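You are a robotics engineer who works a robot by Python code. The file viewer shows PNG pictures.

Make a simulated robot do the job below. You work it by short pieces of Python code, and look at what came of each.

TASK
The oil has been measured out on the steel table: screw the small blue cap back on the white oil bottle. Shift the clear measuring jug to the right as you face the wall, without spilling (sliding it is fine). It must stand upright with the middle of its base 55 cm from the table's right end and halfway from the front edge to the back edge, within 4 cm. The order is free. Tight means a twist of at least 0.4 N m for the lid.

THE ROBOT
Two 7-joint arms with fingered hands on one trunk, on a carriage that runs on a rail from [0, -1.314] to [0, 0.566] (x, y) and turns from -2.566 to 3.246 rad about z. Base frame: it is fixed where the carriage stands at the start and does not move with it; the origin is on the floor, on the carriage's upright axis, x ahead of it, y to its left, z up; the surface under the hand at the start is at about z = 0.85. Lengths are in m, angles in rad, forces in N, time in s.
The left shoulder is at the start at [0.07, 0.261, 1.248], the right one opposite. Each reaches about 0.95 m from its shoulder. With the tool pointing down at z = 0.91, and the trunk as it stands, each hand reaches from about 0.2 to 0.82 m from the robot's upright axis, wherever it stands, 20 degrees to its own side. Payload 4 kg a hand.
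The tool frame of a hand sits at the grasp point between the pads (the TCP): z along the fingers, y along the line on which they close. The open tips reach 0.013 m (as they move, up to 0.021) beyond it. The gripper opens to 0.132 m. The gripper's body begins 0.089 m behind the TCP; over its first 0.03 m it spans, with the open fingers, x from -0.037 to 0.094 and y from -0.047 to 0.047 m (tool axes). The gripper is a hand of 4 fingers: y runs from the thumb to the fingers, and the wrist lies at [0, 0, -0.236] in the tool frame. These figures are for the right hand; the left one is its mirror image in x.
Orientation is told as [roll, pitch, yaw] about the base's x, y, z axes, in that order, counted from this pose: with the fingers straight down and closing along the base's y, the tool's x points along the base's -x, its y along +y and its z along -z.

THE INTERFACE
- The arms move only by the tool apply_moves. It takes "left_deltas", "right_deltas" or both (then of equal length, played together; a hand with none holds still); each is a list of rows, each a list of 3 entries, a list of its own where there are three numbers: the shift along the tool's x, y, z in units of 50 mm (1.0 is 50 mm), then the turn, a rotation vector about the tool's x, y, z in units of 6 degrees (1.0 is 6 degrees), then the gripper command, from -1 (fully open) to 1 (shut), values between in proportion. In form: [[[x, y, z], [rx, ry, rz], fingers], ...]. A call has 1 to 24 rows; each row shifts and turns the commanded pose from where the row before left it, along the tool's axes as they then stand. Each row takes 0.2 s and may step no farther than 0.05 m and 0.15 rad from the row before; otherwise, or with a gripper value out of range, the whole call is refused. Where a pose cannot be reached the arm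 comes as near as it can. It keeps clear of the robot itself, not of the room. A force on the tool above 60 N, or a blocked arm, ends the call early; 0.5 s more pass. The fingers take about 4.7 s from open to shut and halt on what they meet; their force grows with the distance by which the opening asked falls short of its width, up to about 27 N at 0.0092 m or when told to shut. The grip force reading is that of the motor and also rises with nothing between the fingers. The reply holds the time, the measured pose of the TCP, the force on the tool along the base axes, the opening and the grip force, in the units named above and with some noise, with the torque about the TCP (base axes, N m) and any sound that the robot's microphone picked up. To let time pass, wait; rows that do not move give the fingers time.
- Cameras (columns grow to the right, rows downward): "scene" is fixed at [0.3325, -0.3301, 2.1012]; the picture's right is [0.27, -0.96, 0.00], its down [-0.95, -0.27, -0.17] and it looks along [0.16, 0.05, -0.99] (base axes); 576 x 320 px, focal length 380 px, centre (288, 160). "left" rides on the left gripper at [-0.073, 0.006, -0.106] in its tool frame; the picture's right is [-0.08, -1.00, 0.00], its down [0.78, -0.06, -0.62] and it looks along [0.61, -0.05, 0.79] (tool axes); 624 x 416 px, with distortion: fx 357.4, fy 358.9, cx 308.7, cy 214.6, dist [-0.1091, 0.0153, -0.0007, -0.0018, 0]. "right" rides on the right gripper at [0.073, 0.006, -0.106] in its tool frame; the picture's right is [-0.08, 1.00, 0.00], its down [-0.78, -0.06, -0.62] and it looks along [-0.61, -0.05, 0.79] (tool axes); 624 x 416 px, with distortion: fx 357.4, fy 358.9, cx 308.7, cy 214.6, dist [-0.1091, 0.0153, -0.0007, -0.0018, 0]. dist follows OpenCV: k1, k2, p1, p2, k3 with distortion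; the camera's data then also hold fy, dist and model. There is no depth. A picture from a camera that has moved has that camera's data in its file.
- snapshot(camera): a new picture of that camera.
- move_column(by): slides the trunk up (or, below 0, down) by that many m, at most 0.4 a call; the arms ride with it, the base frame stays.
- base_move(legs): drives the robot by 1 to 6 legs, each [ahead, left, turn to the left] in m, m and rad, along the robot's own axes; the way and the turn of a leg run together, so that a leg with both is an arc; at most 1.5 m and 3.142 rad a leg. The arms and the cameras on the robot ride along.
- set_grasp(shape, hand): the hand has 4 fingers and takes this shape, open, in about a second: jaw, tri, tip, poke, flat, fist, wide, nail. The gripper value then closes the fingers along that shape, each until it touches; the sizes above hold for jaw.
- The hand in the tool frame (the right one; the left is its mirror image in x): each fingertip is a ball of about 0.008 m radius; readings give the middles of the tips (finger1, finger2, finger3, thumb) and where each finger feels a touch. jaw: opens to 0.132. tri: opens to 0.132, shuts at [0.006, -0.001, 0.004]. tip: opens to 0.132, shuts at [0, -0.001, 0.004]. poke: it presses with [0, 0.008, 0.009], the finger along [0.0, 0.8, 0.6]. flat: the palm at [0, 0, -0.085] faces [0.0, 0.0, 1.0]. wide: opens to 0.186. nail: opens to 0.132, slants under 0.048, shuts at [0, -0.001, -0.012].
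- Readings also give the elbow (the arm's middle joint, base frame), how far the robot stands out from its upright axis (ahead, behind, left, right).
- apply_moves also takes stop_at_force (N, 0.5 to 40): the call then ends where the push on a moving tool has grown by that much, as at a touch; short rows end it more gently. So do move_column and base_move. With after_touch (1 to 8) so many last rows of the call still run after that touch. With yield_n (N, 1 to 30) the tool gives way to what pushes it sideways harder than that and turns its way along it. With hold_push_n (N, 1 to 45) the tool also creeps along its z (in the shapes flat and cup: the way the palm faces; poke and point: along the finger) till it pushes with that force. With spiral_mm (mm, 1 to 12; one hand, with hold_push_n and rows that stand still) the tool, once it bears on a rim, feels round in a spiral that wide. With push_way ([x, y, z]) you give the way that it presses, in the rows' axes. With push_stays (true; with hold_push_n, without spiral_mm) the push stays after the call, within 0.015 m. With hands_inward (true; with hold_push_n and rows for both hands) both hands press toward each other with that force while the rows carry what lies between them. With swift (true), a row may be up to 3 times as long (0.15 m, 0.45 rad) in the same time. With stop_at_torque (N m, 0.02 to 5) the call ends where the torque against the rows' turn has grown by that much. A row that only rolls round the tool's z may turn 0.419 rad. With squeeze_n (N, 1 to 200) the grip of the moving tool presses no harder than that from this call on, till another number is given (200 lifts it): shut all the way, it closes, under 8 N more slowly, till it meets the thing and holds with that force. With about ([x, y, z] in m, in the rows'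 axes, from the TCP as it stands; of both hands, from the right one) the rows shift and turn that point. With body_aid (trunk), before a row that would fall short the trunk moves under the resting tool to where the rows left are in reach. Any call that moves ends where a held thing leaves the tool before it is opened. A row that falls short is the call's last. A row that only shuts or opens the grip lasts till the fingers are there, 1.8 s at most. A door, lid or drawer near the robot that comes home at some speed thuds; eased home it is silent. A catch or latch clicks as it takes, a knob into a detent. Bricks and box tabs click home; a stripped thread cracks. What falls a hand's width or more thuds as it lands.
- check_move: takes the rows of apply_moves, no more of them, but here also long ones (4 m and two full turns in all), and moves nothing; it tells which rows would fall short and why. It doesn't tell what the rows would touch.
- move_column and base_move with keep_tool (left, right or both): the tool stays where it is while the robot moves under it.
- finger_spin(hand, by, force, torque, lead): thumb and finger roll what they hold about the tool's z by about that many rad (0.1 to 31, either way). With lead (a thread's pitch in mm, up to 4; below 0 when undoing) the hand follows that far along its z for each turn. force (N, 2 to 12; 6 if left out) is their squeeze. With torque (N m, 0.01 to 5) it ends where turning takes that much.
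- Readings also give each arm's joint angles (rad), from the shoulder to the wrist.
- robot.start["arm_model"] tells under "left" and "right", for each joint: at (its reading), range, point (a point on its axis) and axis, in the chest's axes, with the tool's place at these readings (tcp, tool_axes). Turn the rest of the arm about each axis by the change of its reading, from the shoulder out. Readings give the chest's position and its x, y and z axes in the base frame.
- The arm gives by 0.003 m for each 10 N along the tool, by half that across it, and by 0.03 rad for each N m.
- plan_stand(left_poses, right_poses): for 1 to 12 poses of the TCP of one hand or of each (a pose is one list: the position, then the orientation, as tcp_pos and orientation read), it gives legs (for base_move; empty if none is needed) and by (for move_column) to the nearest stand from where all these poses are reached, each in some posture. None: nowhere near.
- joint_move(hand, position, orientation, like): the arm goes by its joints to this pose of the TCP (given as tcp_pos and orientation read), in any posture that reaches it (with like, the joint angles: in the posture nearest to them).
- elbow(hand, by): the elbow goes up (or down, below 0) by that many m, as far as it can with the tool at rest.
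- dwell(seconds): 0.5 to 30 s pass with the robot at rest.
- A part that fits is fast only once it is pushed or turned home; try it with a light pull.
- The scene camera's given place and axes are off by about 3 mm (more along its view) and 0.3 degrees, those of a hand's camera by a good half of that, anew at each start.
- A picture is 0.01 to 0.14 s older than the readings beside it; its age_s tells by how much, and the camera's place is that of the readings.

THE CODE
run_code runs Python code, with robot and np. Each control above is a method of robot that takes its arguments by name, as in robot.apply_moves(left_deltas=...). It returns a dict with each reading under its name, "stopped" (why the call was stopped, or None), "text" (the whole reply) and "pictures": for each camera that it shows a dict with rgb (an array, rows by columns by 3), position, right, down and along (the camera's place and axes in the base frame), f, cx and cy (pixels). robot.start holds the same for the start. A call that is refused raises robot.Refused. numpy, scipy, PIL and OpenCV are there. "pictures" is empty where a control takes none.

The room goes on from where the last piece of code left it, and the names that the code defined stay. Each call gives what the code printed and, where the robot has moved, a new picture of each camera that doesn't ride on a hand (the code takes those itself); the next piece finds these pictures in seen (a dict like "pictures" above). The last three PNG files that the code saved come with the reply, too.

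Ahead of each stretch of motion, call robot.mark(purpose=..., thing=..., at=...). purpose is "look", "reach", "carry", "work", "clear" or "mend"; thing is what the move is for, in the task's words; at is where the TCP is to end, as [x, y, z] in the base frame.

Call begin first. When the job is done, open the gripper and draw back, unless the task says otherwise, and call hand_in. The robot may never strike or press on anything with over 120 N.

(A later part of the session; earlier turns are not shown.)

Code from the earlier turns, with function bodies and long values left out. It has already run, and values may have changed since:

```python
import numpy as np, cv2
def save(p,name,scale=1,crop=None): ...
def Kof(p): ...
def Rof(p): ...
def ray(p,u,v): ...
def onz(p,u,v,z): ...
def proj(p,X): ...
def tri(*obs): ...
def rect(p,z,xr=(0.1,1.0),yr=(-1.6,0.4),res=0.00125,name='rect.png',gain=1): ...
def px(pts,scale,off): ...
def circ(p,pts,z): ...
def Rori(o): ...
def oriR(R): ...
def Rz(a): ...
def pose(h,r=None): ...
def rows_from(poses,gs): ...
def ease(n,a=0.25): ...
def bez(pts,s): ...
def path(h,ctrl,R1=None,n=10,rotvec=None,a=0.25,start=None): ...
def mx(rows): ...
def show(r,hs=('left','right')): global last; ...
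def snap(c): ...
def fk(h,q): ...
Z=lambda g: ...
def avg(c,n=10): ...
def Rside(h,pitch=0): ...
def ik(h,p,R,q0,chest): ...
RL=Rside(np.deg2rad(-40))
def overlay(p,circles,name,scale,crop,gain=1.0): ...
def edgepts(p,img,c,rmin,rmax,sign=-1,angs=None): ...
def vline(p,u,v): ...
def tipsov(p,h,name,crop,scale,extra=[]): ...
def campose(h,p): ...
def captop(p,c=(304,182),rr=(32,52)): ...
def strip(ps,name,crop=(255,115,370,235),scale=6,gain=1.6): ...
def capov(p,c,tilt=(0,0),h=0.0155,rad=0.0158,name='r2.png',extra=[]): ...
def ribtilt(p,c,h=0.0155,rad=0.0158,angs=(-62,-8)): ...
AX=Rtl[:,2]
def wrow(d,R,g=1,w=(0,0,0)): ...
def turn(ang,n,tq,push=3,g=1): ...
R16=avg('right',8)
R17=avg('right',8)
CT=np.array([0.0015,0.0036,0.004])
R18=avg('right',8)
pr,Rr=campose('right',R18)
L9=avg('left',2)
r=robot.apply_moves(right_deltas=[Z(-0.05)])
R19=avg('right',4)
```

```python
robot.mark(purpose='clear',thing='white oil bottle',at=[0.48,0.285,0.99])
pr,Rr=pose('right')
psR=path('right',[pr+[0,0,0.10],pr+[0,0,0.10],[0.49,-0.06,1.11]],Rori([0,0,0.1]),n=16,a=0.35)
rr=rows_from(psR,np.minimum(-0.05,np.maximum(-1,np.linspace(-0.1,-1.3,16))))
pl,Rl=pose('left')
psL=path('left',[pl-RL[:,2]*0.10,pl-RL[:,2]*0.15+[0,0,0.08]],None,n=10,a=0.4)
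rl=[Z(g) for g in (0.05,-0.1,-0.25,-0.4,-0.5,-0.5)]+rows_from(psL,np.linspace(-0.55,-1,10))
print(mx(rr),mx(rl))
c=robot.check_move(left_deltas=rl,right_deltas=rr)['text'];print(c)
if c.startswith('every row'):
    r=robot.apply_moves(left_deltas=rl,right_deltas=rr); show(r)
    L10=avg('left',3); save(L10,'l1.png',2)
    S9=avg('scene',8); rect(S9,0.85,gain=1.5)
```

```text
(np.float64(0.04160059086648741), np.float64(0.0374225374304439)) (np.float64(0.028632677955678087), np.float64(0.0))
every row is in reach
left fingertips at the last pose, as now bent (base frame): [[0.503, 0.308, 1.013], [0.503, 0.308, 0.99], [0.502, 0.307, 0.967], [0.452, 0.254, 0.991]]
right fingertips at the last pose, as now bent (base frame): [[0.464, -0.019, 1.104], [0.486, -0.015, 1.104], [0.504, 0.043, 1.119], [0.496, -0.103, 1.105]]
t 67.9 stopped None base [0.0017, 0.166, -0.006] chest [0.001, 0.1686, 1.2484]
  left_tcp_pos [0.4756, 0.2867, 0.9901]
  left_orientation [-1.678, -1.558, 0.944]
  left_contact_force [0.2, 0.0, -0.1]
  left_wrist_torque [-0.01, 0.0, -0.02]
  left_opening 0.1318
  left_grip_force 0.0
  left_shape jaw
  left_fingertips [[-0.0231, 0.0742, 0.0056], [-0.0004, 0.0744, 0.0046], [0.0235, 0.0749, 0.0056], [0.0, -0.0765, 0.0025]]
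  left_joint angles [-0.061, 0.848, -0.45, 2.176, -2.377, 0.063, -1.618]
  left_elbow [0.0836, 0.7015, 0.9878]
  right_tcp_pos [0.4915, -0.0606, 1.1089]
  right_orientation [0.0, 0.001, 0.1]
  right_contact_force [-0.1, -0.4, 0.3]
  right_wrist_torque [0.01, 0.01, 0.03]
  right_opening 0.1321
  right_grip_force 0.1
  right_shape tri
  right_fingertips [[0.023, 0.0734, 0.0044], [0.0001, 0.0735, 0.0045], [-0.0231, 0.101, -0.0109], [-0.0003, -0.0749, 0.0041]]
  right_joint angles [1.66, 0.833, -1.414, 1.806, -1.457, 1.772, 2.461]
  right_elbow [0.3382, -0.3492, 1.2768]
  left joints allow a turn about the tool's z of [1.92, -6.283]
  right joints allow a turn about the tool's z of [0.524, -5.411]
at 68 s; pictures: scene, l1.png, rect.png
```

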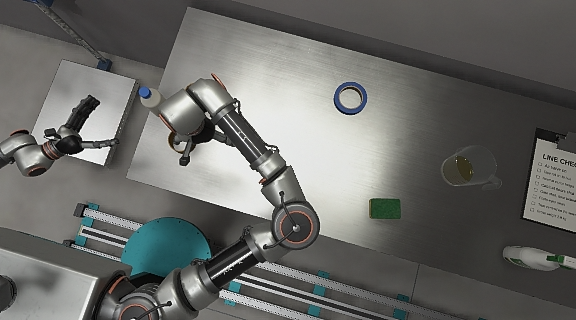

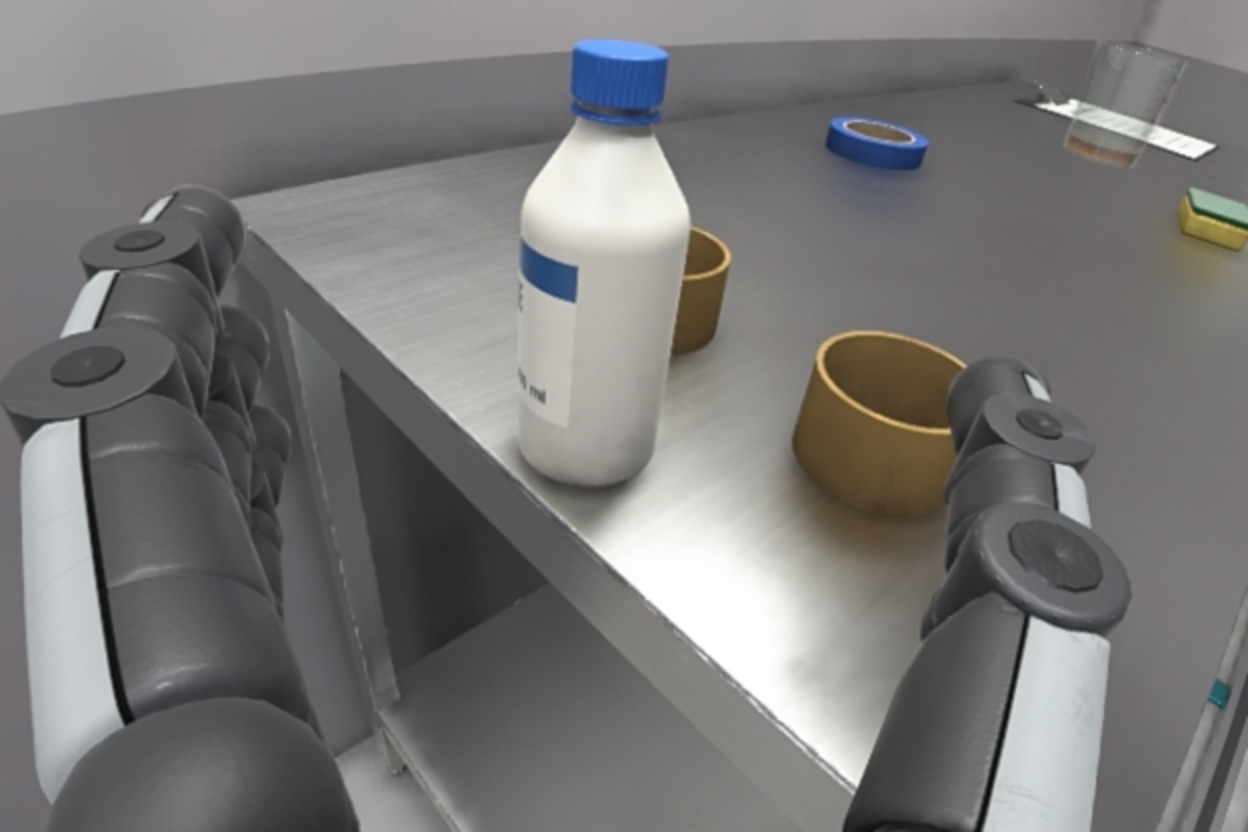

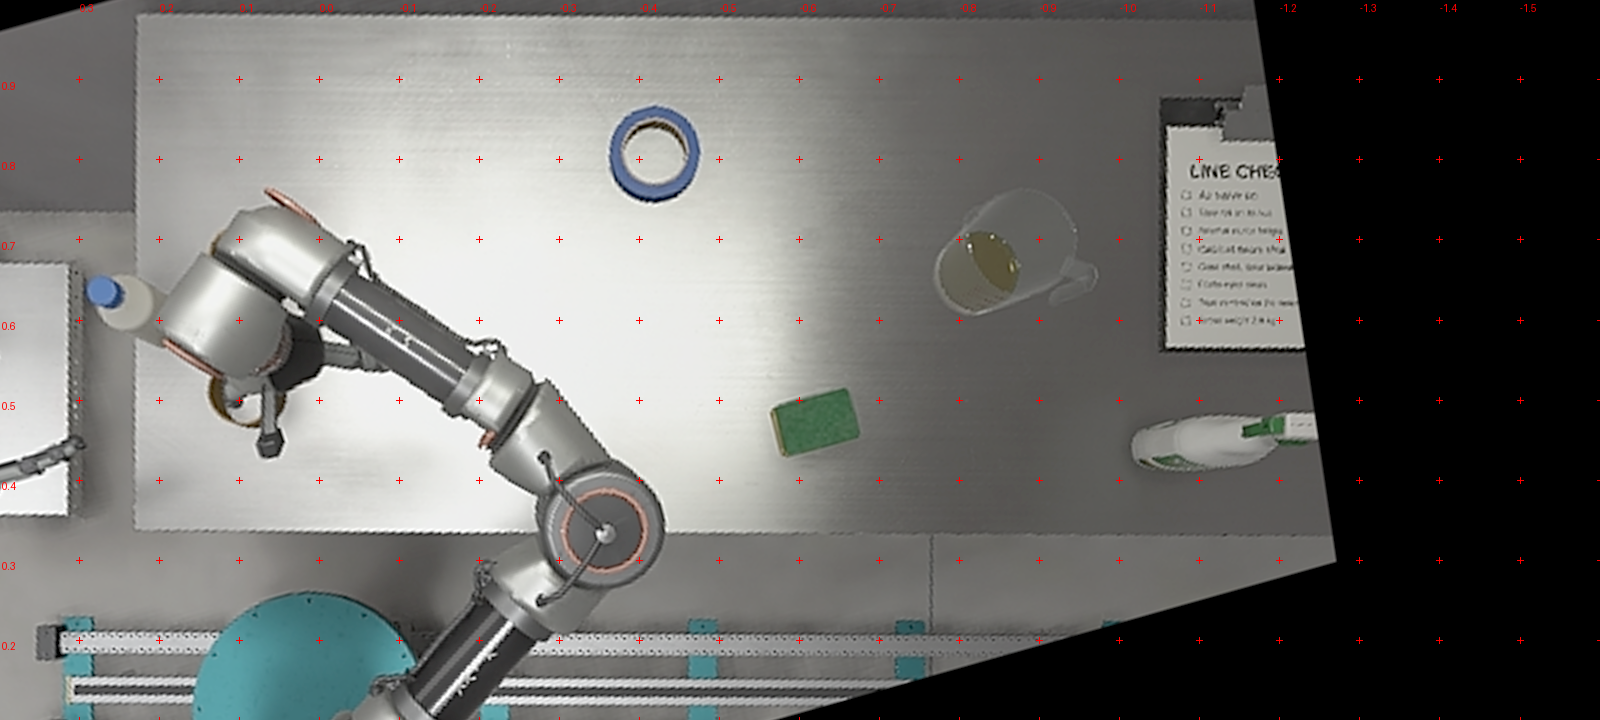

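```python
L10=avg('left',10)
save(L10,'l1.png',14,(275,10,345,75))
b=circ(L10,px([(522,452),(550,477),(590,487),(630,478),(652,455)],2,(0,0)),0.853); print(b)
o,a1=vline(L10,521,240);_,a2=vline(L10,689,240);m=(a1+a2)/2;D=0.0315/np.sin(abs(a1-a2)/2);print(o[:2]+D*np.array([np.cos(m),np.sin(m)]))
c19=circ(R19,captop(R19,(314,193),(30,52)),1.02);print(c19)
D=np.linalg.norm(np.array([0.5918,0.1868])-o[:2]);c=o[:2]+D*np.array([np.cos(m),np.sin(m)]);print(c)
overlay(L10,[((*c,1.0167,0.0158),'red'),((*c,1.0,0.016),'yellow'),((*c,1.021,0.0158),'lime')],'l2.png',14,(275,10,345,75))
```

```text
(array([0.5912, 0.1879, 0.0309]), np.float64(0.00035002889190221056))
[0.5888 0.1893]
(array([0.592 , 0.1857, 0.0162]), np.float64(0.002256850002707922))
[0.5917 0.1866]
at 68 s; pictures: l1.png, l2.png
```

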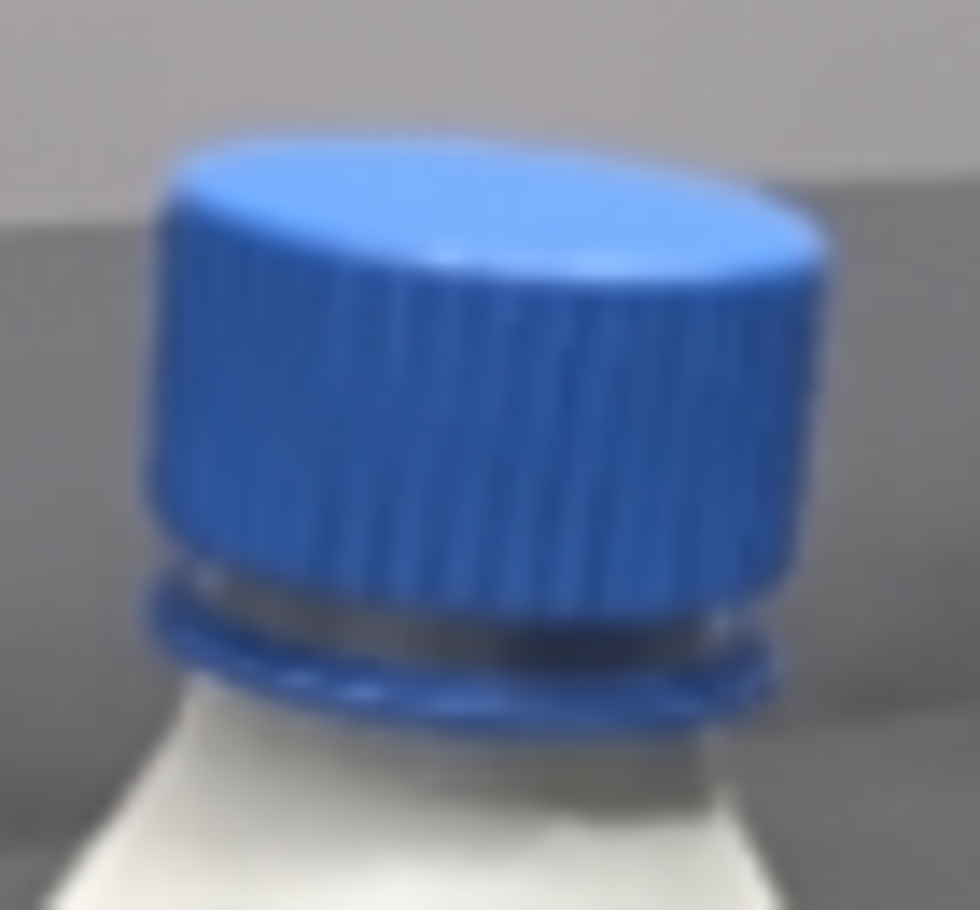

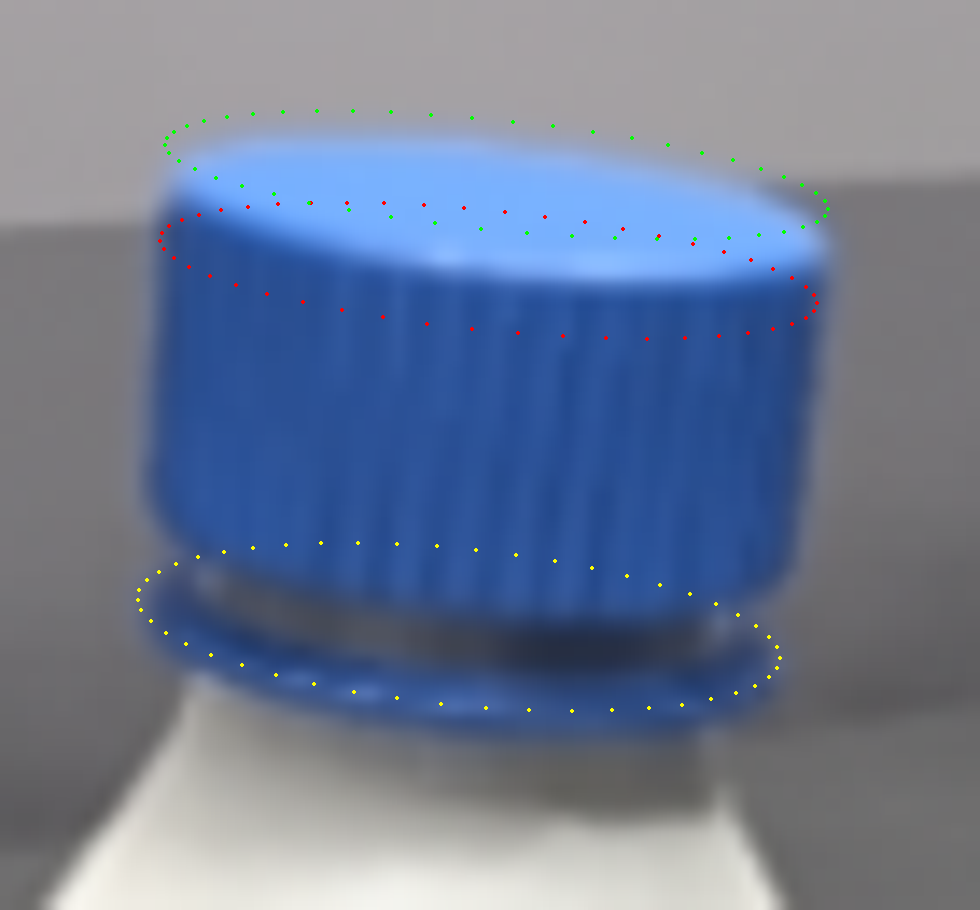

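Request:
hand_in()

```text
Handed in.
```

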